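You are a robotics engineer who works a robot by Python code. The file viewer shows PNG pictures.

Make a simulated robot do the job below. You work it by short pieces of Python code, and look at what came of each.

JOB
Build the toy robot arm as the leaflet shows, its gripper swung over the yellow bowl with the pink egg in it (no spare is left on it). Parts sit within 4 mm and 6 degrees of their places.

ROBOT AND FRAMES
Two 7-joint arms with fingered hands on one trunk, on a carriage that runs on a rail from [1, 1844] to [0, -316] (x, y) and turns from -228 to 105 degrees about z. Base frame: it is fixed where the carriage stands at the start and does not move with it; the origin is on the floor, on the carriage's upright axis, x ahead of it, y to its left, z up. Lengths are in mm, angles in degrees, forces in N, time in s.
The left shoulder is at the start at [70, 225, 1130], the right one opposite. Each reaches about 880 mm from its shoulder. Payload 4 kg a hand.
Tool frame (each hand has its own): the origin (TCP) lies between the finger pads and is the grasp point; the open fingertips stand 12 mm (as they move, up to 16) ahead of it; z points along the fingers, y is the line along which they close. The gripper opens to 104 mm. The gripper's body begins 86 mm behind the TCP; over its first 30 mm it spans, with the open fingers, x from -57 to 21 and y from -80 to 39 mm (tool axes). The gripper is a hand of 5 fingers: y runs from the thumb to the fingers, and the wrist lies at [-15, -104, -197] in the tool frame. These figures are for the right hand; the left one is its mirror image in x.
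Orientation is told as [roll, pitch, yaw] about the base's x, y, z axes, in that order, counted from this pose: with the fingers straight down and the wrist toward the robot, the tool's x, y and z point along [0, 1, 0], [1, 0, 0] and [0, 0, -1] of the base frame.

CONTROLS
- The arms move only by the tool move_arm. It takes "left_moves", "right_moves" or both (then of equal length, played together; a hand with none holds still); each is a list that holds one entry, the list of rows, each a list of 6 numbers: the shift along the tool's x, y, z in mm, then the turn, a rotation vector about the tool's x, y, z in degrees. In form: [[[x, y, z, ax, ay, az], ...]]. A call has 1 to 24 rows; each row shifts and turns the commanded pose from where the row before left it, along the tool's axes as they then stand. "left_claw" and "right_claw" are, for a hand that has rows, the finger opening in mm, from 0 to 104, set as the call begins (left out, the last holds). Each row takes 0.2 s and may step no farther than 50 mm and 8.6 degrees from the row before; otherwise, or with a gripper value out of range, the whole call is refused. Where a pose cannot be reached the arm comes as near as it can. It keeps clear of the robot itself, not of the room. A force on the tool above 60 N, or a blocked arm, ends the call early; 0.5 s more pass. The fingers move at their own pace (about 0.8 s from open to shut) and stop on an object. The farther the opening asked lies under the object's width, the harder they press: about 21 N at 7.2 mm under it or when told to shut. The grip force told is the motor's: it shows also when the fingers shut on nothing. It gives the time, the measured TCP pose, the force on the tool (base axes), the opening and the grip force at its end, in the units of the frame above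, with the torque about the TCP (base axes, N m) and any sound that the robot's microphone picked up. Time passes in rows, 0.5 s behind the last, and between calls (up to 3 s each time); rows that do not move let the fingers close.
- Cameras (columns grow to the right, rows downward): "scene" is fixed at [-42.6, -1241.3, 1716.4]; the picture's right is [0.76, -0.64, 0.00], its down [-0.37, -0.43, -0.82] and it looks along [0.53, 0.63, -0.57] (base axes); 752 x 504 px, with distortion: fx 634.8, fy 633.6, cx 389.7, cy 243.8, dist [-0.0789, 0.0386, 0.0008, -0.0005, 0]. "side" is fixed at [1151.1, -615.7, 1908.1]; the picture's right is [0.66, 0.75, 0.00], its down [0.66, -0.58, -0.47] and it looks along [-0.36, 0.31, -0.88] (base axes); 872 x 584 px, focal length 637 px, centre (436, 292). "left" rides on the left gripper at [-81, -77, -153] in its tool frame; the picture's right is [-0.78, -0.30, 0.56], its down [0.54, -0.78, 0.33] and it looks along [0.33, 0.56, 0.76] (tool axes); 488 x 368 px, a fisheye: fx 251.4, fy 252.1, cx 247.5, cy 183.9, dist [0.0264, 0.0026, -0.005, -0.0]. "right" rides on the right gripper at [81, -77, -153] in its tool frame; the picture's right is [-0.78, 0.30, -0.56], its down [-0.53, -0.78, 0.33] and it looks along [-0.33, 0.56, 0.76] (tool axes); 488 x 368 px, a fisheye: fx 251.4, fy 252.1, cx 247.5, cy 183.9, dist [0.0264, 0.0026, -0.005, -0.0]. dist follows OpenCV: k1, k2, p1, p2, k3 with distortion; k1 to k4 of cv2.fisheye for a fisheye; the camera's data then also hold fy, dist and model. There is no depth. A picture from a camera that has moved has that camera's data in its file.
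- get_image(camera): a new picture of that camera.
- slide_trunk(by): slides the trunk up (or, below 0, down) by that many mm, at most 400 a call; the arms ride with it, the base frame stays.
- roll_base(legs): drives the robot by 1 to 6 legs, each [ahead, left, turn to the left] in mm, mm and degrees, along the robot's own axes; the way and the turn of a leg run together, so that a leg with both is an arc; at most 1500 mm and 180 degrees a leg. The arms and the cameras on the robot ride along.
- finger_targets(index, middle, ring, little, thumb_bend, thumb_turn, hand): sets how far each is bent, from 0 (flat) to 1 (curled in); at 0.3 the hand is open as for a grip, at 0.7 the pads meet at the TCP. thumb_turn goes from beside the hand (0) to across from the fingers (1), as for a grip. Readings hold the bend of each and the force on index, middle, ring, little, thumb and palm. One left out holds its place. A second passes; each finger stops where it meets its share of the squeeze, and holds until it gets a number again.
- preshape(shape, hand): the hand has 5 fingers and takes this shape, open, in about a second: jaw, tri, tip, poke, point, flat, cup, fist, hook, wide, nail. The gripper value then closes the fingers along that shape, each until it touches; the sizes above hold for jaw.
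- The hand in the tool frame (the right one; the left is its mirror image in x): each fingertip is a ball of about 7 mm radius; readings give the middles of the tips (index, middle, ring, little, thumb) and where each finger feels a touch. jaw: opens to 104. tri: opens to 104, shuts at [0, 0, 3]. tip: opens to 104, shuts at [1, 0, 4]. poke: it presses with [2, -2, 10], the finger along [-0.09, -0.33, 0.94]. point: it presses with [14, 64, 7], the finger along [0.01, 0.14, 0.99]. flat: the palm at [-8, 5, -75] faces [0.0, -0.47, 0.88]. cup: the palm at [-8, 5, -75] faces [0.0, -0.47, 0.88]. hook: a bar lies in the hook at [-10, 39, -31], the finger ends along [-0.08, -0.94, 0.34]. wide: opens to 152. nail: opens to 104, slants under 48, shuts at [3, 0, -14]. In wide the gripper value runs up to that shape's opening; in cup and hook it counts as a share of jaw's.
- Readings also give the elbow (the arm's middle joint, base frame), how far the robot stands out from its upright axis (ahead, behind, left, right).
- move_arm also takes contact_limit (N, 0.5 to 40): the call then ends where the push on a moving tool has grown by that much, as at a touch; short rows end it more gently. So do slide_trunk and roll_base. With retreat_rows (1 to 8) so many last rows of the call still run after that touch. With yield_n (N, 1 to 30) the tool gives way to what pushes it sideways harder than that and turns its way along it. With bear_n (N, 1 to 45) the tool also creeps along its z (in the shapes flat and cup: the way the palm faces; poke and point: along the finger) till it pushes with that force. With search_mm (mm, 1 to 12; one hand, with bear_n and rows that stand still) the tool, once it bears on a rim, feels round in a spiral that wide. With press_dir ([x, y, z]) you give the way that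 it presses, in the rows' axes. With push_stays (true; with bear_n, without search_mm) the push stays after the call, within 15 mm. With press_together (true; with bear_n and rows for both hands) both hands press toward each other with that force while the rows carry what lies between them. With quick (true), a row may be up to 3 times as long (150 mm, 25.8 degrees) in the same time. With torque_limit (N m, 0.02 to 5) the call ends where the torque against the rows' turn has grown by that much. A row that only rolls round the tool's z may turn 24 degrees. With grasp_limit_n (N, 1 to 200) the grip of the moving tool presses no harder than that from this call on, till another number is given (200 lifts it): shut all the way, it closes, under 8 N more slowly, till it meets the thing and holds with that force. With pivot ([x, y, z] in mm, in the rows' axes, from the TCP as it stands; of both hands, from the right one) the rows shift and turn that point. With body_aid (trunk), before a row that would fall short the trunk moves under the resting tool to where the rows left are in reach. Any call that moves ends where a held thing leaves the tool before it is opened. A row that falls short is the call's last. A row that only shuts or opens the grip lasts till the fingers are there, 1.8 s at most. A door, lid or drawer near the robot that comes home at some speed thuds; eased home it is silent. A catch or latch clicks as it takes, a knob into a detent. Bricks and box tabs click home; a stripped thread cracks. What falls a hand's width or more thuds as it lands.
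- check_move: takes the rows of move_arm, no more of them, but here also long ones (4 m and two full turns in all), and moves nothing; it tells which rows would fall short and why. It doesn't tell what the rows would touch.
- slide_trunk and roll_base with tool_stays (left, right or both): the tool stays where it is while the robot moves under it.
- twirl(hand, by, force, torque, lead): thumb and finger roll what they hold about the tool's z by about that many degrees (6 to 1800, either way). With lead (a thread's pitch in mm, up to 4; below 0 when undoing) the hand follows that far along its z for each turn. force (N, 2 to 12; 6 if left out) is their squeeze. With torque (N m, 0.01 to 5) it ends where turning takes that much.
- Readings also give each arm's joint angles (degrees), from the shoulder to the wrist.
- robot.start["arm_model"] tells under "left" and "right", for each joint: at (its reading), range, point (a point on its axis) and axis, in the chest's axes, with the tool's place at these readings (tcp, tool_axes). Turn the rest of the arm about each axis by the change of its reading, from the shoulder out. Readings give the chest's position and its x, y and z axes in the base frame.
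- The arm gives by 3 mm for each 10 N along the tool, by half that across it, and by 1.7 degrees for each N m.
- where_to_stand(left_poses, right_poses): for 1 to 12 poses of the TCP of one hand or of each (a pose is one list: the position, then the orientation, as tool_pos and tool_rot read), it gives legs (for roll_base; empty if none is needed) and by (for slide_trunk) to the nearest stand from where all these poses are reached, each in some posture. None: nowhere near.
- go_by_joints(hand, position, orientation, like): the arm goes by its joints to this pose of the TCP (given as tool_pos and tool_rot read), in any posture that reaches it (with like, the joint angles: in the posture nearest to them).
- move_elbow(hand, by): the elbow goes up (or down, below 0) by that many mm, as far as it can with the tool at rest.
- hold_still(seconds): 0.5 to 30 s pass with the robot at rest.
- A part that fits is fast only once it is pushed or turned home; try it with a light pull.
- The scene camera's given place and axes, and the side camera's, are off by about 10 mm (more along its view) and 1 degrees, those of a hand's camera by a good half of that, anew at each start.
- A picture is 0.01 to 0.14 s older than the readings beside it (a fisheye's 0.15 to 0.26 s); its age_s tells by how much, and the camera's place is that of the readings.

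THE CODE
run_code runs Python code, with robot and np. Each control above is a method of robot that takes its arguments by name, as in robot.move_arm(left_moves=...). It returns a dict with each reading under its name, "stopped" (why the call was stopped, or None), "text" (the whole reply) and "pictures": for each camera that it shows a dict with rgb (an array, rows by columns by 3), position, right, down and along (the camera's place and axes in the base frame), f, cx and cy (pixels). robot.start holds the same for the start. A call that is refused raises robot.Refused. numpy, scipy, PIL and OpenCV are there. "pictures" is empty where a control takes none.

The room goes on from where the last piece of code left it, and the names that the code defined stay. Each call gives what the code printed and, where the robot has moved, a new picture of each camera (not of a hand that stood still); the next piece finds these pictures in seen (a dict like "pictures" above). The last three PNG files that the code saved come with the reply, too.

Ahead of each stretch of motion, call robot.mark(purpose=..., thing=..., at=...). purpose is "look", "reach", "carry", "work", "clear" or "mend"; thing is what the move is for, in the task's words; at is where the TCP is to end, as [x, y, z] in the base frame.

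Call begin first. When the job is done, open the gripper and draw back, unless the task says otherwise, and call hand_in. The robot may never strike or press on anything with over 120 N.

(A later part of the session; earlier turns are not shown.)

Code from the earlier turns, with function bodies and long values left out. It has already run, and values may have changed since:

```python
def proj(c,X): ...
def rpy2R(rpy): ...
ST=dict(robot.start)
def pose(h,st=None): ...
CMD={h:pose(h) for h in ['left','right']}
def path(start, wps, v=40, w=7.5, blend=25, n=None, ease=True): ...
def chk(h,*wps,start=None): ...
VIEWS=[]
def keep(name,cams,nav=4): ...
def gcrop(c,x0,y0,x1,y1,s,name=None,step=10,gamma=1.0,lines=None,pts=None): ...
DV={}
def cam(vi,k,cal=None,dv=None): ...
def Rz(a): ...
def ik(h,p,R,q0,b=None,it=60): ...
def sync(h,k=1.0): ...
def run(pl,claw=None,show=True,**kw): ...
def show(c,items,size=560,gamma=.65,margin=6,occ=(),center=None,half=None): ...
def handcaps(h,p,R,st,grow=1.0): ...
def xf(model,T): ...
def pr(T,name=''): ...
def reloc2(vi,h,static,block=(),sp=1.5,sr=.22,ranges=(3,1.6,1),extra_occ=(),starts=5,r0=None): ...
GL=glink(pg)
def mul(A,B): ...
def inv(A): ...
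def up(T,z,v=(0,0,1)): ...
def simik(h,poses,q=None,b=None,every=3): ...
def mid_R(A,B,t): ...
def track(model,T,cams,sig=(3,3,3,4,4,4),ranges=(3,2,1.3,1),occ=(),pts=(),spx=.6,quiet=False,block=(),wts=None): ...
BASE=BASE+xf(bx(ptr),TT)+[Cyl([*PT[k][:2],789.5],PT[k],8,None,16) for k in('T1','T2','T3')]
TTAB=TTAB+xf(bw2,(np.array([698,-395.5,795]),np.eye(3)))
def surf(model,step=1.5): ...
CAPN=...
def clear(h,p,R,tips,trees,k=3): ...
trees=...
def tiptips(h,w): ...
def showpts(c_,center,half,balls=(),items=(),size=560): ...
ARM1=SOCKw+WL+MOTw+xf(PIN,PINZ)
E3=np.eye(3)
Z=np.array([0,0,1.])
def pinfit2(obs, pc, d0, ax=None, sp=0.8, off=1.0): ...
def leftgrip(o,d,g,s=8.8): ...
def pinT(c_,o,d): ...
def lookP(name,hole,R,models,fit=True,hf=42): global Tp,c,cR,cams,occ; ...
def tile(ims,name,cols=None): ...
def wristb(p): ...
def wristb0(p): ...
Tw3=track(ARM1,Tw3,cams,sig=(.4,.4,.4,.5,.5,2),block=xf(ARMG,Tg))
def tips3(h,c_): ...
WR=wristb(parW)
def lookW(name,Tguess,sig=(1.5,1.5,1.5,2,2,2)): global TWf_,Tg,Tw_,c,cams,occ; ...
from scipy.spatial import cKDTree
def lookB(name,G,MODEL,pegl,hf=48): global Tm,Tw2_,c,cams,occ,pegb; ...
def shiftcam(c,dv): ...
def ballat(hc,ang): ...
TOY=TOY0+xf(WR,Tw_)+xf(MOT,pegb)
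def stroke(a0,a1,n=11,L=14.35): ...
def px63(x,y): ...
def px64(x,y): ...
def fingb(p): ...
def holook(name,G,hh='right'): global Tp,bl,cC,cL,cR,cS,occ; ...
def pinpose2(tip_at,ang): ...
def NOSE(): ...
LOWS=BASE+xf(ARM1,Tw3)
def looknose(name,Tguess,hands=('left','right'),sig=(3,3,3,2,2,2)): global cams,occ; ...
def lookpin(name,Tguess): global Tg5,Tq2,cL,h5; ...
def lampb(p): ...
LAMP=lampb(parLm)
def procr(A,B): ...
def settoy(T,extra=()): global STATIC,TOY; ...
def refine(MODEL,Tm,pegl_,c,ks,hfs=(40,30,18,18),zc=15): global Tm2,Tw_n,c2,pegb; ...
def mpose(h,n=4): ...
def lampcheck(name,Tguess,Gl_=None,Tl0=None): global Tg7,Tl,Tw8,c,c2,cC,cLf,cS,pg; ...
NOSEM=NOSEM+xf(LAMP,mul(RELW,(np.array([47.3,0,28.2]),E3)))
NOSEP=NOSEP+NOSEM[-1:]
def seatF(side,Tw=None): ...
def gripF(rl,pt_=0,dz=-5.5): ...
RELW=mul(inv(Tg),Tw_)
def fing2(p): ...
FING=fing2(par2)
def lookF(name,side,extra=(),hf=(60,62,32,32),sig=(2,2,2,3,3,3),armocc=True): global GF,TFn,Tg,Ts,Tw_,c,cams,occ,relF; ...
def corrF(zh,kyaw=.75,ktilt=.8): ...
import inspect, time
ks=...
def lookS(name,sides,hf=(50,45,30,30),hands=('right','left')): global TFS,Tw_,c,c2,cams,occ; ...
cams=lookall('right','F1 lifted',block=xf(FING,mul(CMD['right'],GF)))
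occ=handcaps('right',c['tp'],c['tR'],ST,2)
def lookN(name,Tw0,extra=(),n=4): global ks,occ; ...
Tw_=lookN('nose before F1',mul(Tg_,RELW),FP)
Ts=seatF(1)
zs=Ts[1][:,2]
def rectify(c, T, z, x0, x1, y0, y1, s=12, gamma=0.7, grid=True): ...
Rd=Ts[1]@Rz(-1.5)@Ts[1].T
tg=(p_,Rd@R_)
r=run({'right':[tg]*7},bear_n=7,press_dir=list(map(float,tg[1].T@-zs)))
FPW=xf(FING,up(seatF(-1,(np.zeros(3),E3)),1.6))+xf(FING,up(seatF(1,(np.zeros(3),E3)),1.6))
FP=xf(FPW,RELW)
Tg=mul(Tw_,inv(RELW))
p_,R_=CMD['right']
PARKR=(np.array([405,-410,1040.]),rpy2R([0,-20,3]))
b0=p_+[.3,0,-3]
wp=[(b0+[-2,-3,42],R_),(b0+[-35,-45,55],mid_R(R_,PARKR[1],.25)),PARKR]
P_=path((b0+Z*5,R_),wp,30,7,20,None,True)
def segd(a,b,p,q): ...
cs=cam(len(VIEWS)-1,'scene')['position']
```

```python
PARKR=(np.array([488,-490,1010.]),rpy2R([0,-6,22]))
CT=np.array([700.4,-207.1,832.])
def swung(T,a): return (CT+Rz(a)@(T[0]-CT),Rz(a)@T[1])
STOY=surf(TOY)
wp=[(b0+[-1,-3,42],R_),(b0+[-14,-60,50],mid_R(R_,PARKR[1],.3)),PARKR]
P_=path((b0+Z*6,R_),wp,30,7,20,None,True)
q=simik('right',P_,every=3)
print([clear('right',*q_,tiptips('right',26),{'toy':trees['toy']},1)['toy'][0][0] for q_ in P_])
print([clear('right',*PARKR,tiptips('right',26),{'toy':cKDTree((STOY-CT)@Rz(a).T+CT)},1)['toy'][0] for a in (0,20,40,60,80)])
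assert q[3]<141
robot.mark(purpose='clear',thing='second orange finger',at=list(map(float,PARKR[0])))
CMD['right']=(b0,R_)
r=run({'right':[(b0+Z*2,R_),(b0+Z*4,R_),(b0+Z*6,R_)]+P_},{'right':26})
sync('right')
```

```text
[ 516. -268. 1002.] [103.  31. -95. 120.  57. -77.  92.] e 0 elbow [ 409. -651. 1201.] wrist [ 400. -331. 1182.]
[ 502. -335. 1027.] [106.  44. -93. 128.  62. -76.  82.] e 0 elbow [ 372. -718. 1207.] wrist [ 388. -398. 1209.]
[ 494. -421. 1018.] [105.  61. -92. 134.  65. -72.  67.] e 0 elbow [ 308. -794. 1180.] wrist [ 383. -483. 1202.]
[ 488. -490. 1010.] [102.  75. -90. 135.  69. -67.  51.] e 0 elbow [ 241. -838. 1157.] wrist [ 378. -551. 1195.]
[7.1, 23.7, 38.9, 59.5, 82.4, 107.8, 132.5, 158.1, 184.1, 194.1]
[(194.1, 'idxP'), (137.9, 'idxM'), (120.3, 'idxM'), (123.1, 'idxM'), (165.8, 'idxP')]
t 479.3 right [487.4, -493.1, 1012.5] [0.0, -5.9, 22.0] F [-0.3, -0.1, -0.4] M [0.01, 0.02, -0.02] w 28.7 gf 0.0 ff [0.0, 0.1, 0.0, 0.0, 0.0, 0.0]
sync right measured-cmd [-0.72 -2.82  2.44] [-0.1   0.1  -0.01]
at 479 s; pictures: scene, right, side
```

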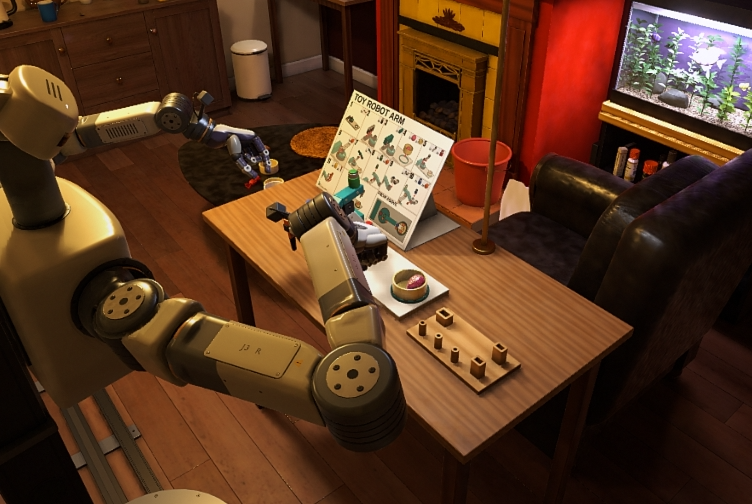

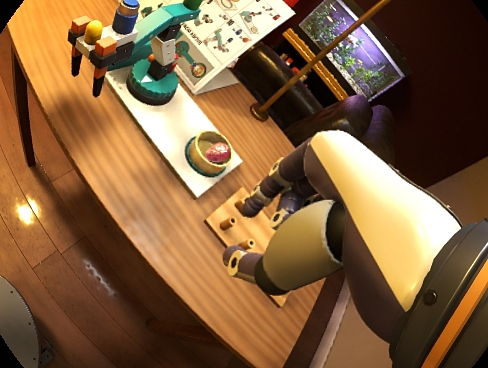

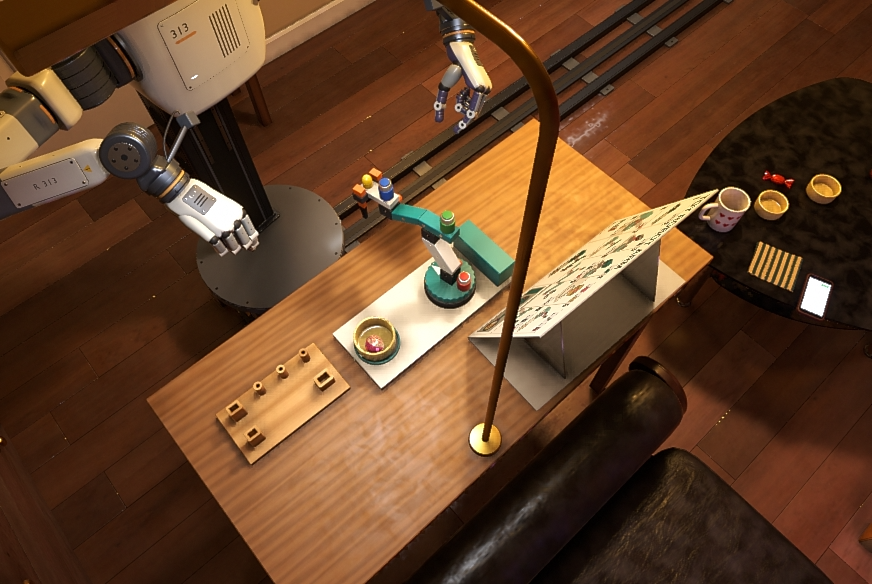

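```python
def lookT(name,Twg,T3g,n=4,hands=('left','right')):
    global ks,occ
    keep(name,['left','right','side','scene'],n);vi=len(VIEWS)-1
    occ=handcaps('right',*pose('right'),ST,3)+handcaps('left',*pose('left'),ST,3)
    Tq=mul(Twg,inv(RELW));toy=xf(ARM1,T3g)+xf(NOSEP+FP,Tq);ks=[]
    for hh in hands:
        DV[(vi,hh)]=np.zeros(6);oh='left' if hh=='right' else 'right'
        ks.append(reloc2(vi,hh,BASE,toy+TTAB,extra_occ=handcaps(oh,*pose(oh),ST,5)))
    ks+=[cam(vi,'side'),cam(vi,'scene')]
    return toy
toy=lookT('both fingers in',Tw_,Tw3)
ku=ks[:3]
LW=xf(LAMP,(np.array([47.3,0,28.2]),E3))
Tw_=track(WR+LW,Tw_,ku,sig=(2,2,3,3,2,2),occ=occ,ranges=(4,3,2,1.3,1),block=xf(FP+NOSEM[:len(GL)+3]+NOSEM[-4:-1],Tg));pr(Tw_)
TFS={}
for s in (-1,1):
    T_=seatF(s);TFS[s]=track(FING,up(T_,1.6),ku,sig=(1.5,1.5,2,3,3,3),occ=occ,block=xf(WR,Tw_)+xf(NOSEM[-4:],Tg)+xf(FING,up(seatF(-s),1.6)),ranges=(4,3,2,1.3,1,1));print('finger',s);pr(mul(inv(T_),TFS[s]))
Tg2=track(GL,mul(Tw_,inv(RELW)),ku,sig=(2,2,2,3,2,2),occ=occ,block=xf(WR+FPW+LW,Tw_)+xf(NOSEM[len(GL):len(GL)+3]+NOSEM[-4:],Tg)+xf(ARM1,Tw3));pr(Tg2)
Tw3b=track(ARM1[6:16],Tw3,ku,sig=(1,1,1,3,2,2),occ=occ,block=xf(NOSEP+FP,Tg)+xf(ARM1[:6]+ARM1[16:],Tw3));pr(Tw3b)
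Ttt=track(ARM1[:5]+ARM1[16:19],Tw3,ku,sig=(.5,.5,.5,.3,.3,3),occ=occ,block=xf(NOSEP+FP,Tg)+xf(ARM1[6:16]+ARM1[19:],Tw3));pr(Ttt)
tile([show(k,[(FING,TFS[s]) for s in (-1,1)]+[(WR,Tw_,(0,255,0))],center=seatF(1)[0]+[0,20,-25],half=h_,size=640,gamma=.6) for k,h_ in zip(ku,(50,45,30))],'a.png',3)
tile([show(k,[(GL,Tg2),(ARM1[6:16],Tw3b,(0,255,0)),(ARM1[:5]+ARM1[16:19],Ttt,(0,0,255))],center=np.array([670,-210,900.]),half=h_,size=640,gamma=.6) for k,h_ in zip(ku,(70,62,55))],'b.png',3)
```

```text
reloc2 [ 0.21 -1.66 -1.02  0.13  0.08 -0.06] n 276 scores [181, 181, 180, 180, 180]
reloc2 [ 0.31  0.46 -0.27 -0.11 -0.02  0.05] n 235 scores [196, 196, 196, 196, 196]
track [-0.5   1.83 -0.64  2.13  1.1  -0.28] +- [0.15 0.22 0.15 0.33 0.22 0.17] n/med [(141, 0.44), (172, 0.34), (148, 0.26)]
 [ 561.23 -233.56  946.81] [   1.34    2.63 -168.39]
track [-0.37  0.53  0.45 -0.05 -0.39  1.35] +- [0.15 0.15 0.13 0.25 0.19 0.94] n/med [(75, 0.2), (88, 0.3), (33, 0.12)]
finger -1
 [-0.55 -0.17  2.08] [ 0.41 -0.07  1.35]
track [-0.16 -0.55  0.42  0.39 -0.78  2.69] +- [0.15 0.18 0.17 0.23 0.21 0.9 ] n/med [(26, 0.34), (103, 0.19), (70, 0.22)]
finger 1
 [ 0.56 -0.17  2.02] [0.91 0.33 2.66]
track [ 0.9  -0.77  0.03 -1.45 -0.19 -0.33] +- [0.11 0.17 0.09 0.3  0.12 0.12] n/med [(236, 0.31), (203, 0.3), (264, 0.39)]
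 [ 660.07 -213.6   954.75] [   2.43    2.15 -168.71]
track [ 0.34  0.03  0.01 -0.63 -0.39  0.05] +- [0.25 0.25 0.19 0.24 0.18 0.36] n/med [(90, 0.4), (106, 0.33), (149, 0.27)]
 [ 700.75 -207.25  856.22] [   0.95    0.89 -168.73]
track [ 0.16 -0.    0.25  0.06  0.07  0.79] +- [0.13 0.17 0.2  0.26 0.24 0.36] n/med [(108, 0.4), (91, 0.25), (150, 0.3)]
 [ 700.57 -207.28  856.47] [   0.19    0.57 -168.  ]
at 479 s; pictures: a.png, b.png
```

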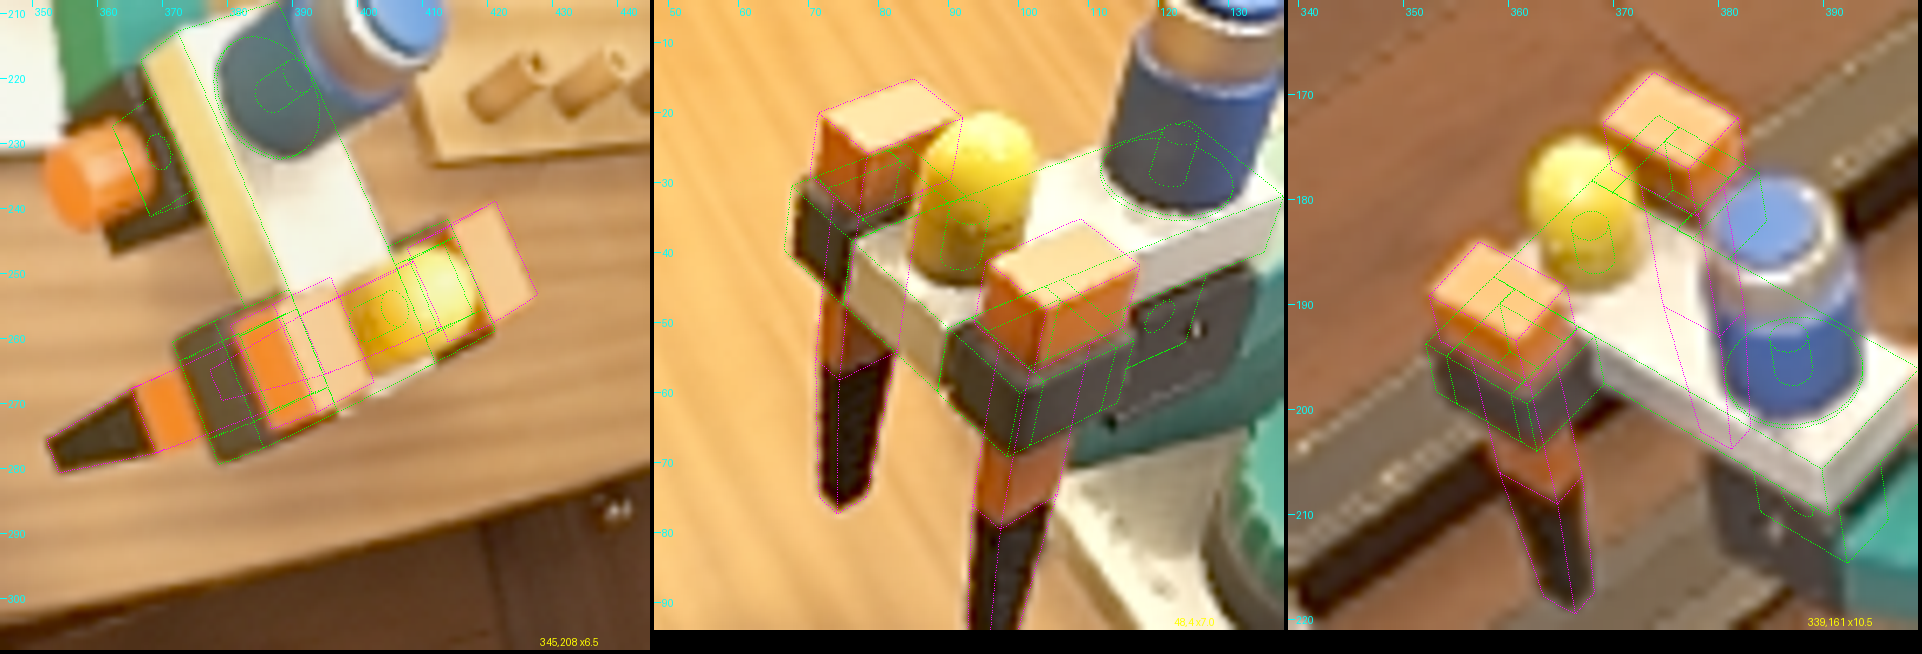

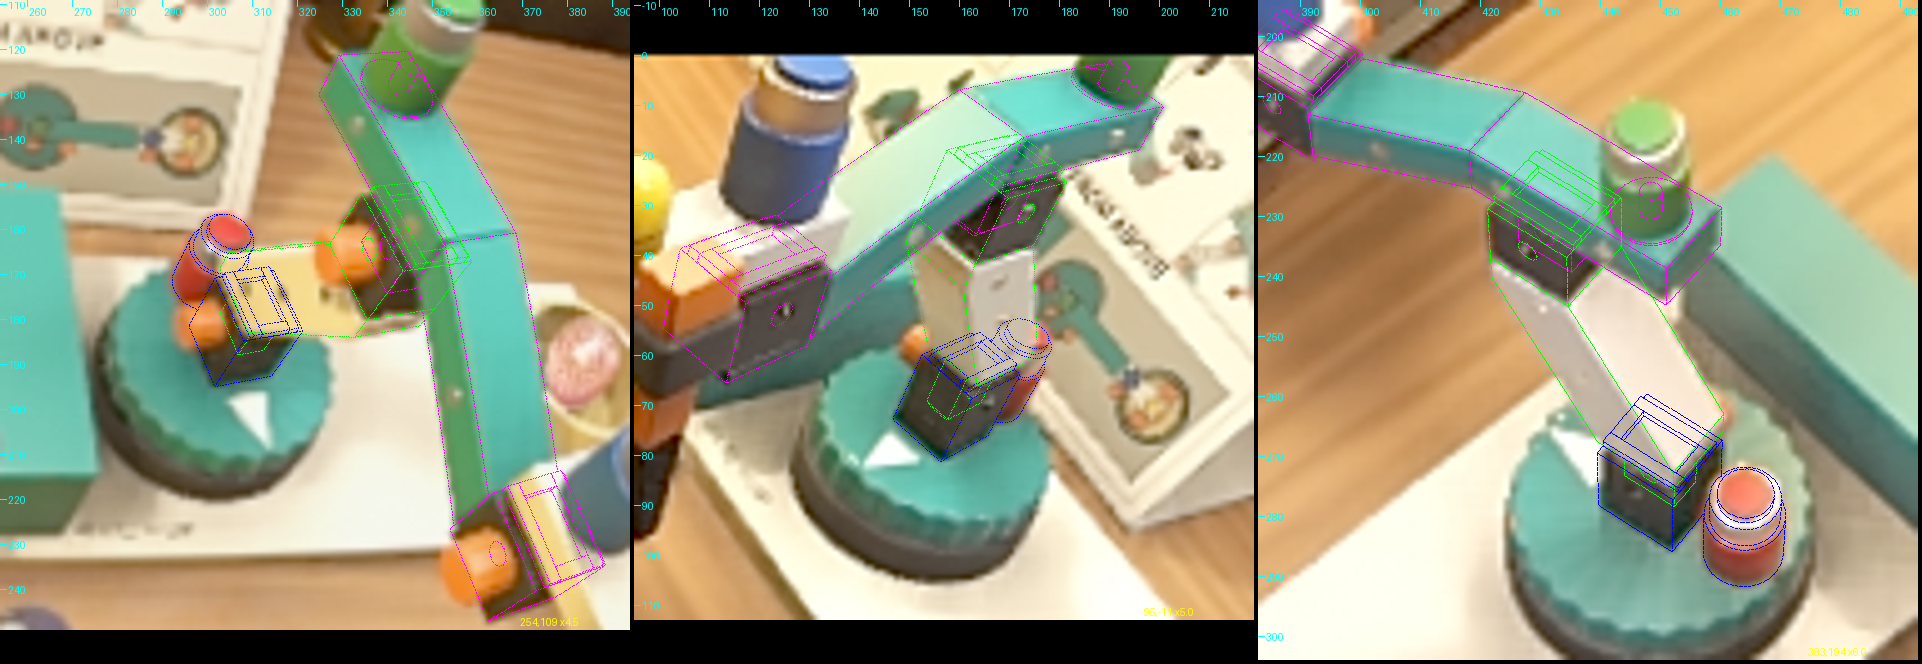

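```python
Tg=mul(Tw_,inv(RELW));Tw3=(np.array([700.5,-207.25,856.3]),rpy2R([.5,.7,-168.4]));settoy(Tg,FP)
STOY=surf(TOY);trT=trees['toy']
print([ (B.V.min(0).round(1),B.V.max(0).round(1)) for B in TTAB])
TCL=np.array([[-3,4.5,4.4],[7.5,-3,-56],[25,-6.4,-63],[36,-6.7,-69],[1.5,-4.4,3.9]])
def lcaps(p,R):
    caps=handcaps('left',p,R,{'left_fingertips':TCL},0);cp=p+R@np.array([-81,-77,-153.]);return caps+[(cp,cp,25)]
def tpose(al,r_,rp):
    R=rpy2R(rp);balls=TCL[[0,4]]@R.T;k=np.argmin(balls[:,2]);w=np.exp(-(balls[:,2]-balls[k,2])/.8);b=(balls*w[:,None]).sum(0)/w.sum();b[2]=balls[k,2]
    return (CT+r_*np.array([np.cos(np.radians(al)),np.sin(np.radians(al)),0])+Z*7-b,R)
def clr(T,a):
    caps=lcaps(*T);X=np.concatenate([a_+np.linspace(0,1,8)[:,None]*(b_-a_) for a_,b_,_ in caps]);rr=np.repeat([c_[2] for c_ in caps],8)
    d1=trT.query((X-CT)@Rz(a)+CT)[0]-rr;d2=trees['base'].query(X)[0]-rr
    return d1.min(),d2.min(),(CAPN+['cam'])[d1.argmin()//8],(CAPN+['cam'])[d2.argmin()//8]
res=[]
for al in (135,143,150,158):
  for r0,p0,y0 in ((-35,0,10),(-35,-10,10),(-28,0,10),(-28,-10,10),(-42,0,10),(-35,0,-10),(-35,10,0),(-25,-20,-30),(-15,-30,-55)):
    s0=clr(tpose(al,40,[r0,p0,y0]),0)
    if min(s0[:2])<5: continue
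    for r1,p1,y1 in ((-15,-25,13),(0,-30,13),(-10,-35,13),(0,-35,0),(-25,-20,30),(0,-25,13),(-20,-20,20),(10,-35,0),(-30,-10,55),(0,-35,-15)):
        m=[clr(tpose(al+78*f,40,np.array([r0,p0,y0])*(1-f)+f*np.array([r1,p1,y1])),78*f) for f in (0,.25,.5,.75,1)]
        res.append((round(min(min(x[:2]) for x in m),1),al,(r0,p0,y0),(r1,p1,y1),[(round(x[0]),x[2],round(x[1])) for x in m]))
res.sort(reverse=True)
for x in res[:14]: print(x)
```

```text
[(array([ 652.4, -254. ,  795. ]), array([ 748.4, -158. ,  832. ])), (array([ 658.2, -435.3,  795. ]), array([ 737.8, -355.7,  831.8]))]
at 479 s; pictures: none, as the robot has not moved
```

```python
for al in (135,150):
  for rp in ((-35,0,10),(-28,0,10),(-15,-30,-55)):
    T=tpose(al,40,rp);print(al,rp,T[0].round(),clr(T,0),clear('left',*T,TCL,trees,2))
print(trees['base'].data.min(0),trees['base'].data.max(0))
```

```text
135 (-35, 0, 10) [ 676. -177.  843.] (np.float64(-8.10041995019666), np.float64(-7.873503034575068), 'idxM', 'litP') {'toy': [(-8.2, 'idxM'), (-7.2, 'idxD')], 'base': [(-7.9, 'litP'), (-6.9, 'litM')], 'tt': [(-1.0, 'thD'), (1.7, 'idxD')], 'fing': [(467.5, 'idxD'), (469.6, 'thD')]}
135 (-28, 0, 10) [ 675. -177.  843.] (np.float64(-8.312007309525956), np.float64(-1.1333377314754838), 'idxP', 'litP') {'toy': [(-8.3, 'idxP'), (-8.1, 'idxM')], 'base': [(-1.1, 'litP'), (-0.1, 'litM')], 'tt': [(-1.0, 'thD'), (1.2, 'idxD')], 'fing': [(464.9, 'cam'), (467.4, 'idxD')]}
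135 (-15, -30, -55) [ 673. -180.  845.] (np.float64(-8.010495144173646), np.float64(0.9823846426311693), 'midP', 'th1') {'toy': [(-8.0, 'midP'), (-7.7, 'midM')], 'base': [(1.0, 'th1'), (3.2, 'th2')], 'tt': [(-1.0, 'thD'), (4.5, 'idxD')], 'fing': [(455.4, 'idxM'), (455.6, 'idxP')]}
150 (-35, 0, 10) [ 669. -185.  843.] (np.float64(-8.40604678659966), np.float64(-7.747838062404877), 'idxP', 'litP') {'toy': [(-8.6, 'idxP'), (-7.9, 'idxM')], 'base': [(-7.7, 'litP'), (-6.7, 'litM')], 'tt': [(-1.0, 'thD'), (1.7, 'idxD')], 'fing': [(459.3, 'idxD'), (461.2, 'thD')]}
150 (-28, 0, 10) [ 669. -186.  843.] (np.float64(-8.668597658865423), np.float64(-1.1175234727680827), 'idxP', 'litP') {'toy': [(-8.5, 'idxP'), (-8.0, 'idxM')], 'base': [(-1.1, 'litP'), (-0.1, 'litM')], 'tt': [(-1.0, 'thD'), (1.2, 'idxD')], 'fing': [(457.4, 'cam'), (459.3, 'idxD')]}
150 (-15, -30, -55) [ 666. -189.  845.] (np.float64(-8.452616926482763), np.float64(6.153408328732343), 'ringP', 'th1') {'toy': [(-9.1, 'ringP'), (-8.3, 'ringM')], 'base': [(6.2, 'th1'), (7.0, 'th0')], 'tt': [(-1.0, 'thD'), (4.5, 'idxD')], 'fing': [(447.3, 'idxM'), (447.5, 'idxP')]}
[ 608.99 -705.83  779.56] [776.12 -86.34 849.75]
at 479 s; pictures: none, as the robot has not moved
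```

```python
from scipy.optimize import differential_evolution
CAP0=lcaps(np.zeros(3),E3);X0=np.concatenate([a_+np.linspace(0,1,7)[:,None]*(b_-a_) for a_,b_,_ in CAP0]);RR=np.repeat([c_[2] for c_ in CAP0],7);NM=np.repeat(CAPN+['cam'],7)
far=np.linalg.norm(X0,axis=1)>28
def clr(T,a):
    X=X0@T[1].T+T[0]
    d1=trT.query((X-CT)@Rz(a)+CT)[0]-RR;d2=trees['base'].query(X)[0]-RR
    d3=(trees['tt'].query(X[far])[0]-RR[far]).min();d4=(X[:,2]-RR-779).min()
    return d1.min(),min(d2.min(),d3+2,d4),NM[d1.argmin()],NM[d2.argmin()]
t0=time.time()
for al in (140,155,170):
    out=[]
    for r0 in range(-60,31,10):
        for p0 in range(-70,11,10):
            for y0 in range(-110,41,15):
                s=clr(tpose(al,41,[r0,p0,y0]),0);out.append((round(min(s[:2]),1),(r0,p0,y0),round(s[0]),s[2],round(s[1]),s[3]))
    out.sort(reverse=True);print(al,out[:7],time.time()-t0)
```

```text
140 [(np.float64(8.0), (30, -60, -50), 8, np.str_('thD'), 13, np.str_('th0')), (np.float64(7.4), (30, -50, -50), 7, np.str_('idxD'), 13, np.str_('th0')), (np.float64(7.3), (10, -60, -35), 7, np.str_('idxD'), 10, np.str_('th0')), (np.float64(6.8), (20, -60, -35), 7, np.str_('idxD'), 16, np.str_('litM')), (np.float64(6.3), (30, -40, -50), 6, np.str_('idxD'), 16, np.str_('th0')), (np.float64(6.3), (30, -60, -35), 6, np.str_('idxD'), 15, np.str_('litM')), (np.float64(6.0), (20, -40, -50), 6, np.str_('ringP'), 9, np.str_('th0'))] 18.069844722747803
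155 [(np.float64(12.9), (20, -60, -50), 13, np.str_('idxD'), 15, np.str_('th0')), (np.float64(12.4), (20, -50, -50), 12, np.str_('idxD'), 16, np.str_('th0')), (np.float64(12.3), (30, -40, -65), 12, np.str_('litP'), 13, np.str_('th0')), (np.float64(12.3), (30, -60, -50), 12, np.str_('idxD'), 18, np.str_('litM')), (np.float64(11.9), (30, -50, -50), 12, np.str_('idxD'), 19, np.str_('th0')), (np.float64(11.7), (10, -60, -35), 12, np.str_('idxD'), 15, np.str_('litM')), (np.float64(11.4), (30, -40, -50), 11, np.str_('idxD'), 20, np.str_('th0'))] 40.293564796447754
170 [(np.float64(16.9), (30, -50, -50), 17, np.str_('thD'), 18, np.str_('litM')), (np.float64(16.9), (30, -60, -50), 17, np.str_('thD'), 17, np.str_('litM')), (np.float64(16.7), (20, -60, -50), 17, np.str_('thD'), 17, np.str_('litM')), (np.float64(16.7), (10, -60, -35), 17, np.str_('idxD'), 17, np.str_('litM')), (np.float64(16.2), (20, -50, -50), 16, np.str_('litP'), 18, np.str_('th0')), (np.float64(16.0), (20, -60, -35), 16, np.str_('idxD'), 18, np.str_('litM')), (np.float64(15.7), (30, -50, -65), 16, np.str_('litP'), 17, np.str_('th0'))] 66.48980236053467
at 479 s; pictures: none, as the robot has not moved
```

```python
for B in GL: print(B.V.min(0).round(1),B.V.max(0).round(1),len(B.V))
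for B in GL:
    if np.ptp(B.V[:,0])>40: print(B.V[B.V[:,1]<0].round(1).tolist())
print(RELW[0]);pr(Tg);pr(Tg2)
print([(B.V.min(0).round(1),B.V.max(0).round(1)) for B in NOSEP[len(NOSEM):]])
```

```text
[-51.  -13.5  15.1] [21.  13.5 33.2] 8
[ 21.  -13.5 -18.4] [85.2 13.5 33.2] 8
[-10.   -5.9 -10.5] [10.   5.9 15.1] 8
[-10.   -5.9 -13. ] [ 10.    5.9 -10.5] 8
[-3.6 -6.1 -3.6] [3.6 6.1 3.6] 24
[ 85.2 -13.5 -20.8] [114.8  13.5   5.2] 8
[85.2  6.3  5.2] [114.8  10.3   8.1] 8
[ 85.2 -10.3   5.2] [114.8  -6.3   8.1] 8
[85.2 -6.3  5.2] [89.2  6.3  8.1] 8
[110.8  -6.3   5.2] [114.8   6.3   8.1] 8
[ 96.4 -13.7  -7.6] [103.6  13.7  -0.4] 24
[-47.4 -12.   33.2] [-23.4  12.   34.2] 48
[-38.7  -3.3  34.2] [-32.1   3.3  43.2] 48
[[-51.0, -13.5, 15.1], [-51.0, -13.5, 33.2], [21.0, -13.5, 15.1], [21.0, -13.5, 33.2]]
[[21.0, -13.5, 15.1], [21.0, -13.5, 33.2], [85.2, -13.5, 2.3], [85.2, -13.5, -18.4]]
[100.34   0.61  -3.98]
 [ 659.16 -212.83  954.72] [   0.97    2.25 -168.44]
 [ 660.07 -213.6   954.75] [   2.43    2.15 -168.71]
[(array([ 97.1, -14. ,  -6.9]), array([102.9,  12. ,  -1.1])), (array([97.1, 12. , -6.9]), array([102.9,  15. ,  -1.1])), (array([ -8.5, -27.4,  -8.5]), array([  8.5, -14. ,   8.5])), (array([ -2.9, -14. ,  -2.9]), array([ 2.9, 12. ,  2.9])), (array([-2.9, 12. , -2.9]), array([ 2.9, 15. ,  2.9])), (array([138.6,  -8.8,  23.8]), array([157.2,   9.5,  48.8]))]
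at 479 s; pictures: none, as the robot has not moved
```

```python
TgL=((Tg[0]+Tg2[0])/2,mid_R(Tg[1],Tg2[1],.5))
def ppose(a,rp,gap=0,loc=(58,-13.5,6.3)):
    T=swung(TgL,a);n_=T[1][:,1];P=T[0]+T[1]@np.array(loc,float)-n_*(6.5+gap)
    R=rpy2R(rp) if np.ndim(rp)==1 else rp;balls=TCL[[0,4]]@R.T;s=balls@n_;w=np.exp((s-s.max())/2.);b=(balls*w[:,None]).sum(0)/w.sum();b+=n_*(s.max()-b@n_)
    return P-b,R
RC=handcaps('right',*pose('right'),ST,0);XR=np.concatenate([a_+np.linspace(0,1,7)[:,None]*(b_-a_) for a_,b_,_ in RC]+[[pose('right')[0]+pose('right')[1]@[81,-77,-153]]]);RRr=np.r_[np.repeat([c_[2] for c_ in RC],7),30]
far=np.linalg.norm(X0,axis=1)>22
def clr2(T,a):
    X=X0@T[1].T+T[0];d1=(trT.query((X-CT)@Rz(a)+CT)[0]-RR)[far]
    dr=(np.linalg.norm(X[:,None]-XR[None],axis=2)-RR[:,None]-RRr[None]).min()
    return round(d1.min()),str(NM[far][d1.argmin()]),round((trees['base'].query(X)[0]-RR).min()),round(dr)
for rp0,rp1 in (((-44,4,13),(-15,-35,13)),((-44,0,10),(-25,-30,25)),((-44,-5,5),(-10,-40,0)),((-44,0,10),(-35,-25,45)),((-40,-10,0),(-15,-45,-5))):
    L=[ppose(78*f,mid_R(rpy2R(rp0),rpy2R(rp1),f)) for f in np.linspace(0,1,7)]
    print(rp0,rp1,[clr2(T,78*f) for T,f in zip(L,np.linspace(0,1,7))])
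    simik('left',path(CMD['left'],[L[0]],n=5)+L[1:],every=5)
```

```text
(-44, 4, 13) (-15, -35, 13) [(7, 'idxM', 107, 267), (2, 'idxM', 116, 223), (-2, 'idxM', 127, 184), (-5, 'idxM', 139, 147), (-4, 'idxM', 151, 112), (-2, 'idxM', 150, 85), (1, 'idxM', 150, 62)]
[ 544.  -81. 1015.] [ 73.  63. -66. 113.  77. -49.  73.] e 0 elbow [ 166.  231. 1095.] wrist [ 418.   42. 1154.]
[ 596. -224.  960.] [ 71.  38. -73. 109.  43. -57.  95.] e 0 elbow [ 279.  145. 1050.] wrist [ 455. -119. 1098.]
[ 671. -304.  959.] [ 74.  13. -85.  94.   2. -74.  95.] e 0 elbow [ 353.   16. 1044.] wrist [ 468. -283. 1051.]
(-44, 0, 10) (-25, -30, 25) [(6, 'idxM', 107, 264), (2, 'idxM', 115, 223), (-1, 'idxM', 125, 187), (-4, 'idxM', 136, 152), (-5, 'idxM', 147, 117), (-4, 'idxM', 150, 88), (-2, 'idxM', 150, 65)]
[ 544.  -81. 1015.] [ 73.  63. -66. 113.  77. -49.  72.] e 0 elbow [ 165.  231. 1095.] wrist [ 418.   42. 1153.]
[ 596. -224.  959.] [ 69.  39. -72. 109.  41. -54.  94.] e 0 elbow [ 273.  147. 1042.] wrist [ 451. -114. 1091.]
[ 670. -304.  958.] [ 70.  11. -80.  93.   2. -79. 102.] e 0 elbow [ 351.    5. 1027.] wrist [ 469. -291. 1055.]
(-44, -5, 5) (-10, -40, 0) [(4, 'idxM', 106, 266), (0, 'idxM', 115, 225), (-3, 'idxM', 126, 189), (-4, 'idxM', 138, 161), (-2, 'idxM', 150, 131), (0, 'idxM', 150, 106), (3, 'idxM', 149, 85)]
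[ 544.  -81. 1015.] [ 73.  64. -66. 113.  78. -48.  71.] e 0 elbow [ 164.  232. 1094.] wrist [ 417.   44. 1151.]
[ 596. -223.  959.] [ 67.  41. -71. 109.  41. -47.  84.] e 0 elbow [ 264.  154. 1036.] wrist [ 453. -101. 1081.]
[ 671. -303.  958.] [ 67.  17. -79.  96.  -4. -63.  84.] e 0 elbow [ 334.   37. 1012.] wrist [ 468. -254. 1038.]
(-44, 0, 10) (-35, -25, 45) [(6, 'idxM', 107, 264), (3, 'idxM', 115, 223), (1, 'idxM', 125, 186), (-1, 'idxM', 135, 147), (-3, 'idxM', 146, 110), (-3, 'idxM', 150, 80), (-3, 'idxM', 150, 60)]
[ 544.  -81. 1015.] [ 73.  63. -66. 113.  77. -49.  72.] e 0 elbow [ 165.  231. 1095.] wrist [ 418.   42. 1153.]
[ 595. -224.  959.] [ 68.  39. -71. 110.  39. -56.  98.] e 0 elbow [ 273.  145. 1038.] wrist [ 448. -119. 1090.]
[ 670. -306.  958.] [ 68.   5. -78.  88.  -3. -91. 115.] e 0 elbow [ 354.  -34. 1012.] wrist [ 469. -330. 1053.]
(-40, -10, 0) (-15, -45, -5) [(2, 'idxM', 109, 260), (-1, 'idxM', 117, 225), (-3, 'idxM', 126, 196), (-3, 'idxM', 137, 173), (-1, 'idxM', 149, 155), (1, 'idxM', 149, 134), (3, 'idxM', 149, 118)]
[ 544.  -81. 1015.] [ 73.  64. -66. 113.  78. -48.  70.] e 0 elbow [ 164.  232. 1094.] wrist [ 417.   44. 1151.]
[ 596. -223.  959.] [ 66.  41. -70. 109.  41. -42.  76.] e 0 elbow [ 259.  157. 1033.] wrist [ 454.  -95. 1074.]
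[ 672. -302.  958.] [ 59.  20. -71.  97. -10. -47.  81.] e 0 elbow [307.  52. 973.] wrist [ 473. -219. 1016.]
at 479 s; pictures: none, as the robot has not moved
```

```python
for rp0,rp1 in (((-55,5,15),(-55,0,80)),((-55,5,18),(-50,-10,70)),((-58,8,18),(-40,-35,50)),((-58,5,15),(-30,-55,30)),((-60,0,15),(-45,-45,50)),((-52,8,20),(-45,-20,70)),((-62,0,12),(-65,-30,70))):
    L=[ppose(78*f,mid_R(rpy2R(rp0),rpy2R(rp1),f)) for f in np.linspace(0,1,7)]
    print(rp0,rp1,[clr2(T,78*f) for T,f in zip(L,np.linspace(0,1,7))])
    simik('left',path(CMD['left'],[L[0]],n=6)+L[1:],every=11)
```

```text
(-55, 5, 15) (-55, 0, 80) [(9, 'idxM', 98, 275), (9, 'idxM', 107, 248), (8, 'idxM', 119, 209), (7, 'idxM', 131, 172), (7, 'idxM', 143, 130), (6, 'idxM', 145, 95), (6, 'idxM', 143, 44)]
[ 542.  -77. 1017.] [ 73.  64. -66. 113.  78. -48.  73.] e 0 elbow [ 160.  233. 1095.] wrist [ 415.   48. 1152.]
[ 671. -309.  959.] [  50.  -13.  -53.   77.  -29. -100.  134.] e 0 elbow [ 310. -144.  936.] wrist [ 485. -382. 1059.]
(-55, 5, 18) (-50, -10, 70) [(10, 'idxM', 99, 275), (9, 'idxM', 108, 241), (7, 'idxM', 120, 202), (6, 'idxM', 132, 163), (4, 'idxM', 144, 124), (3, 'idxM', 151, 95), (2, 'idxM', 150, 60)]
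[ 542.  -77. 1017.] [ 73.  64. -66. 113.  78. -48.  73.] e 0 elbow [ 160.  233. 1095.] wrist [ 414.   47. 1152.]
[ 671. -308.  958.] [ 55.  -7. -61.  81. -21. -99. 127.] e 0 elbow [ 326. -105.  952.] wrist [ 478. -369. 1053.]
(-58, 8, 18) (-40, -35, 50) [(11, 'idxM', 96, 275), (8, 'idxM', 107, 243), (5, 'idxM', 119, 196), (3, 'idxM', 131, 153), (1, 'idxM', 143, 106), (0, 'idxM', 149, 68), (1, 'idxM', 148, 36)]
[ 542.  -77. 1017.] [ 73.  64. -66. 113.  78. -48.  73.] e 0 elbow [ 159.  234. 1095.] wrist [ 415.   48. 1152.]
[ 670. -306.  957.] [ 60.   2. -76.  87. -22. -91. 113.] e 0 elbow [336. -51. 970.] wrist [ 457. -345. 1013.]
(-58, 5, 15) (-30, -55, 30) [(10, 'idxM', 95, 275), (6, 'idxM', 106, 241), (3, 'idxM', 118, 191), (1, 'idxM', 130, 154), (1, 'idxM', 143, 116), (3, 'idxM', 148, 82), (5, 'idxM', 144, 60)]
[ 542.  -77. 1017.] [ 72.  65. -66. 113.  79. -48.  73.] e 0 elbow [ 159.  234. 1095.] wrist [ 415.   49. 1151.]
[ 671. -304.  956.] [ 56.   9. -78.  90. -38. -75. 103.] e 0 elbow [317. -12. 949.] wrist [ 447. -305.  964.]
(-60, 0, 15) (-45, -45, 50) [(10, 'idxM', 93, 276), (8, 'idxM', 104, 240), (5, 'idxM', 115, 192), (3, 'idxM', 128, 154), (2, 'idxM', 140, 111), (3, 'idxM', 148, 71), (4, 'idxM', 146, 40)]
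[ 542.  -77. 1017.] [ 72.  65. -66. 113.  78. -47.  73.] e 0 elbow [ 157.  234. 1095.] wrist [ 413.   49. 1150.]
[ 671. -306.  956.] [ 50.   2. -70.  87. -41. -81. 109.] e 0 elbow [305. -54. 923.] wrist [ 450. -336.  973.]
(-52, 8, 20) (-45, -20, 70) [(10, 'idxM', 102, 274), (8, 'idxM', 113, 233), (7, 'idxM', 125, 191), (5, 'idxM', 137, 144), (4, 'idxM', 150, 102), (3, 'idxM', 151, 71), (2, 'idxM', 150, 40)]
[ 542.  -77. 1017.] [ 73.  64. -66. 113.  78. -49.  74.] e 0 elbow [ 161.  233. 1096.] wrist [ 415.   46. 1154.]
[ 671. -308.  958.] [  56.  -10.  -63.   76.  -26. -101.  119.] e 0 elbow [ 328. -122.  957.] wrist [ 481. -391. 1043.]
(-62, 0, 12) (-65, -30, 70) [(10, 'idxM', 90, 276), (8, 'idxM', 100, 253), (7, 'idxM', 111, 206), (6, 'idxM', 122, 166), (6, 'idxM', 133, 123), (6, 'idxM', 141, 79), (6, 'idxM', 139, 41)]
[ 542.  -77. 1017.] [ 72.  65. -66. 113.  79. -47.  72.] e 0 elbow [ 157.  234. 1094.] wrist [ 414.   51. 1149.]
[ 671. -307.  956.] [ 41.  -6. -59.  81. -55. -80. 125.] e 0 elbow [ 273. -108.  888.] wrist [ 454. -362.  964.]
at 479 s; pictures: none, as the robot has not moved
```

```python
for rp0,rp1 in (((0,-55,-65),(0,-55,-5)),((0,-65,-62),(0,-62,-10)),((-15,-55,-50),(-10,-58,0)),((-30,-45,-30),(-15,-60,5)),((0,-72,-60),(0,-68,-12))):
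    L=[ppose(78*f,mid_R(rpy2R(rp0),rpy2R(rp1),f)) for f in np.linspace(0,1,7)]
    print(rp0,rp1,[clr2(T,78*f) for T,f in zip(L,np.linspace(0,1,7))])
    simik('left',path(CMD['left'],[L[0]],n=12)+L[1:],every=6)
print(ST['left_joint angles'],[j['range'] for j in robot.start['arm_model']['left']['joints']] if 'joints' in robot.start['arm_model']['left'] else robot.start['arm_model']['left'].keys())
```

```text
(0, -55, -65) (0, -55, -5) [(6, 'idxM', 109, 270), (6, 'idxM', 120, 247), (6, 'idxM', 132, 226), (6, 'idxM', 143, 210), (6, 'idxM', 147, 181), (7, 'idxM', 147, 131), (7, 'idxM', 147, 87)]
[ 538.  -68. 1021.] [ 72.  66. -65. 114.  80. -46.  66.] e 0 elbow [ 149.  238. 1097.] wrist [ 409.   59. 1153.]
[ 573. -143.  984.] [ 54.  55. -58. 105. 107. -19. -10.] e 0 elbow [ 180.  205. 1021.] wrist [ 449.   33. 1046.]
[ 600. -221.  957.] [ 35.  30. -34.  96. 106. -32. -57.] e 0 elbow [204.  97. 898.] wrist [485. -31. 985.]
[ 671. -303.  957.] [ 24. -10. -32.  95. -37. -36.  35.] e 0 elbow [ 199. -136.  839.] wrist [ 452. -269.  985.]
(0, -65, -62) (0, -62, -10) [(8, 'idxM', 103, 272), (8, 'idxM', 113, 251), (8, 'idxM', 121, 229), (8, 'idxM', 128, 212), (8, 'idxM', 137, 195), (8, 'idxM', 144, 150), (8, 'idxM', 144, 111)]
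[ 538.  -68. 1021.] [ 72.  67. -65. 114.  79. -45.  67.] e 0 elbow [ 147.  238. 1097.] wrist [ 407.   59. 1151.]
[ 573. -143.  984.] [ 80.  59. -97. 107.  68.  10.  39.] e 0 elbow [ 191.  221. 1101.] wrist [ 435.   29. 1023.]
[ 599. -221.  957.] [ 65.  44. -88.  94.  51.  27.  20.] e 0 elbow [ 244.  169. 1030.] wrist [478. -34. 947.]
[ 672. -303.  957.] [ 20. -12. -26.  94. -32. -20.  27.] e 0 elbow [ 178. -148.  831.] wrist [ 455. -249.  957.]
(-15, -55, -50) (-10, -58, 0) [(6, 'idxM', 109, 272), (6, 'idxM', 120, 251), (6, 'idxM', 131, 231), (6, 'idxM', 137, 215), (6, 'idxM', 144, 187), (6, 'idxM', 145, 141), (7, 'idxM', 145, 101)]
[ 538.  -68. 1021.] [ 72.  66. -65. 114.  80. -46.  66.] e 0 elbow [ 149.  238. 1097.] wrist [ 409.   59. 1153.]
[ 573. -143.  984.] [ 55.  56. -61. 106. 104. -17.  -1.] e 0 elbow [ 180.  208. 1028.] wrist [ 447.   32. 1044.]
[ 599. -221.  957.] [ 34.  30. -35.  96. 106. -29. -50.] e 0 elbow [200.  98. 896.] wrist [481. -32. 978.]
[ 671. -303.  957.] [ 21. -12. -27.  95. -33. -27.  33.] e 0 elbow [ 185. -145.  834.] wrist [ 454. -254.  970.]
(-30, -45, -30) (-15, -60, 5) [(4, 'idxM', 114, 274), (4, 'idxM', 122, 253), (4, 'idxM', 131, 234), (5, 'idxM', 140, 213), (5, 'idxM', 146, 176), (6, 'idxM', 145, 135), (7, 'idxM', 144, 101)]
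[ 538.  -68. 1021.] [ 72.  66. -65. 113.  80. -47.  67.] e 0 elbow [ 150.  237. 1098.] wrist [ 410.   59. 1154.]
[ 572. -143.  984.] [ 63.  57. -69. 108.  82. -18.  32.] e 0 elbow [ 185.  214. 1052.] wrist [ 441.   21. 1061.]
[ 598. -222.  957.] [ 52.  43. -64. 102.  78.  -6.   4.] e 0 elbow [221. 163. 985.] wrist [463. -47. 995.]
[ 672. -303.  957.] [ 20. -11. -28.  94. -41. -24.  43.] e 0 elbow [ 182. -142.  832.] wrist [ 453. -256.  960.]
(0, -72, -60) (0, -68, -12) [(10, 'idxM', 93, 274), (10, 'idxM', 103, 252), (10, 'idxM', 111, 231), (10, 'idxM', 118, 214), (10, 'idxM', 127, 199), (10, 'idxM', 136, 160), (10, 'idxM', 139, 124)]
[ 538.  -68. 1021.] [ 72.  67. -65. 114.  79. -45.  68.] e 0 elbow [ 146.  238. 1097.] wrist [ 406.   58. 1150.]
[ 573. -143.  984.] [ 56.  58. -70. 108.  48.   4.  50.] e 0 elbow [ 170.  215. 1034.] wrist [ 427.   25. 1008.]
[ 599. -222.  956.] [ 49.  41. -69.  92.  35.  28.  27.] e 0 elbow [221. 151. 966.] wrist [475. -39. 920.]
[ 672. -303.  957.] [ 18. -13. -23.  91. -34.  -9.  28.] e 0 elbow [ 169. -154.  829.] wrist [ 458. -242.  934.]
[73.4, 67.2, -65.3, 113.3, 82.1, -49.2, 68.6] dict_keys(['at', 'range', 'point', 'axis', 'slides', 'tcp', 'tool_axes'])
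at 479 s; pictures: none, as the robot has not moved
```

```python
LOC=(60,-13.5,8.3)
for rp0,rp1 in (((-50,6,18),(-40,-10,65)),((-48,6,20),(-35,-12,62)),((-50,5,18),(-42,-5,72)),((-46,6,22),(-32,-18,55)),((-50,8,22),(-45,0,70))):
    fs=np.linspace(0,1,7);L=[ppose(78*f,mid_R(rpy2R(rp0),rpy2R(rp1),f),loc=LOC) for f in fs]
    print(rp0,rp1,[clr2(T,78*f) for T,f in zip(L,fs)])
    simik('left',path(CMD['left'],[L[0]],n=6)+L[1:],every=11)
print(robot.start['arm_model']['left']['range'])
vi=len(VIEWS)-1
k=ks[2];show(k,[],center=pose('left')[0]+[0,0,30],half=45,size=720,gamma=.6).save('a.png')
```

```text
(-50, 6, 18) (-40, -10, 65) [(9, 'idxM', 106, 273), (7, 'idxM', 116, 232), (5, 'idxM', 127, 196), (4, 'idxM', 139, 155), (2, 'idxM', 151, 120), (0, 'idxM', 154, 97), (-1, 'idxM', 153, 55)]
[ 542.  -77. 1017.] [ 73.  64. -66. 113.  78. -49.  73.] e 0 elbow [ 161.  233. 1096.] wrist [ 415.   46. 1154.]
[ 670. -310.  961.] [  70.   -3.  -75.   79.    6. -103.  131.] e 0 elbow [ 364.  -78. 1028.] wrist [ 491. -367. 1082.]
(-48, 6, 20) (-35, -12, 62) [(10, 'idxM', 109, 267), (7, 'idxM', 119, 226), (5, 'idxM', 130, 188), (3, 'idxM', 142, 147), (1, 'idxM', 154, 114), (-1, 'idxM', 154, 93), (-2, 'idxM', 153, 52)]
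[ 542.  -77. 1017.] [ 73.  64. -66. 114.  77. -49.  74.] e 0 elbow [ 161.  233. 1096.] wrist [ 414.   45. 1155.]
[ 670. -310.  961.] [  77.   -2.  -82.   77.   16. -102.  132.] e 0 elbow [ 374.  -74. 1064.] wrist [ 497. -369. 1089.]
(-50, 5, 18) (-42, -5, 72) [(9, 'idxM', 106, 273), (8, 'idxM', 116, 232), (6, 'idxM', 127, 196), (5, 'idxM', 140, 157), (3, 'idxM', 153, 121), (2, 'idxM', 154, 89), (1, 'idxM', 154, 45)]
[ 542.  -77. 1017.] [ 73.  64. -66. 113.  78. -49.  73.] e 0 elbow [ 161.  233. 1096.] wrist [ 414.   46. 1154.]
[ 671. -311.  961.] [  61.   -9.  -60.   76.  -10. -105.  126.] e 0 elbow [ 342. -118.  981.] wrist [ 499. -377. 1088.]
(-46, 6, 22) (-32, -18, 55) [(10, 'idxM', 111, 261), (7, 'idxM', 121, 219), (4, 'idxM', 132, 179), (2, 'idxM', 143, 138), (-1, 'idxM', 154, 103), (-2, 'idxM', 153, 80), (-2, 'idxM', 153, 58)]
[ 542.  -77. 1017.] [ 73.  64. -66. 114.  77. -50.  74.] e 0 elbow [ 162.  233. 1097.] wrist [ 414.   44. 1156.]
[ 670. -309.  961.] [ 79.  -1. -86.  80.  15. -99. 127.] e 0 elbow [ 374.  -65. 1071.] wrist [ 489. -364. 1080.]
(-50, 8, 22) (-45, 0, 70) [(11, 'idxM', 108, 272), (9, 'idxM', 116, 236), (7, 'idxM', 127, 203), (5, 'idxM', 139, 167), (4, 'idxM', 150, 130), (2, 'idxM', 155, 104), (0, 'idxM', 154, 64)]
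[ 542.  -77. 1017.] [ 73.  64. -66. 114.  77. -49.  74.] e 0 elbow [ 161.  233. 1096.] wrist [ 414.   45. 1155.]
[ 671. -310.  961.] [  65.   -4.  -66.   80.    1. -102.  135.] e 0 elbow [352. -84. 999.] wrist [ 494. -357. 1090.]
[[-66.0, 170.0], [-23.0, 147.0], [-147.0, 147.0], [2.0, 144.0], [-164.0, 164.0], [-115.0, 115.0], [-172.0, 172.0]]
at 479 s; pictures: a.png
```

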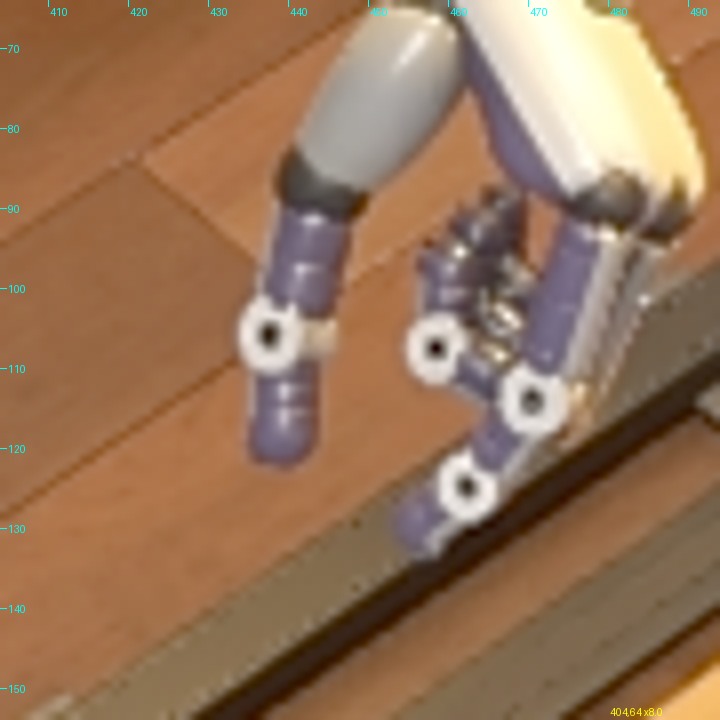

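```python
LOC=(60,-13.5,7.3);RP0,RP1=rpy2R((-54,6,19)),rpy2R((-48,-8,68))
def sw(a,gap=0): return ppose(a,mid_R(RP0,RP1,min(max(a/78,0),1)),gap,LOC)
print([clr2(sw(a),a) for a in (0,20,40,60,78)])
pre=sw(0,14)
P_=path(CMD['left'],[pre],30,6,20,None,True)
print([clr2(q,0)[:2] for q in P_]);print(chk('left',pre,*[sw(a) for a in (0,20,40,60,80)])[:120])
robot.mark(purpose='reach',thing='toy robot arm (green link)',at=list(map(float,sw(0)[0])))
r=run({'left':P_},{'left':0},grasp_limit_n=8)
print(r['left_fingertips']);sync('left',.5)
toy=lookT('before swing',Tw_,Tw3)
cl=ks[0];tips=np.array(ST['left_fingertips'])[[0,4]]@cl['tR'].T+cl['tp']
print('tips in link frame',((tips-TgL[0])@TgL[1]).round(1))
tile([showpts(k,tips,center=tips.mean(0)) if False else gcrop(k,*(proj(k,tips.mean(0))[0]-h_),*(proj(k,tips.mean(0))[0]+h_),640/(2*h_),gamma=.65,pts=list(tips)+[TgL[0]+TgL[1]@np.array(LOC)]) for k,h_ in zip((ks[0],ks[2]),(70,40))],'a.png')
```

```text
[(10, 'idxM', 102, 274), (8, 'idxM', 117, 218), (5, 'idxM', 136, 161), (3, 'idxM', 153, 109), (1, 'idxM', 152, 62)]
[(142, 'th2'), (120, 'th2'), (98, 'th2'), (78, 'th2'), (53, 'th2'), (30, 'th2'), (22, 'th2')]
every row is in reach
left fingertips at the last pose, as now bent (base frame): [[683.0, -293.0, 959.0], [632.0, -302.
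t 481.2 left [588.7, -185.9, 961.7] [-54.1, 5.9, 19.1] F [0.1, 0.1, 0.7] M [0.02, 0.01, -0.02] w 0.0 gf 8.3 ff [0.0, 0.1, 0.0, 0.1, 0.1, 0.0]
[[-2.1, 2.0, 3.3], [9.7, -4.3, -50.5], [24.7, -7.6, -58.7], [35.8, -7.9, -65.3], [0.7, -8.2, 2.3]]
sync left measured-cmd [-1.55  2.01  1.1 ] [-0.06 -0.14  0.18]
reloc2 [ 0.   -1.23 -1.13  0.27  0.04 -0.06] n 193 scores [131, 131, 130, 130, 130]
reloc2 [ 0.55 -0.89 -0.48 -0.22 -0.02 -0.07] n 244 scores [200, 200, 200, 200, 200]
tips in link frame [[ 61.3 -36.2   8.2]
 [ 71.9 -37.2   8. ]]
at 481 s; pictures: scene, left, side, a.png
```

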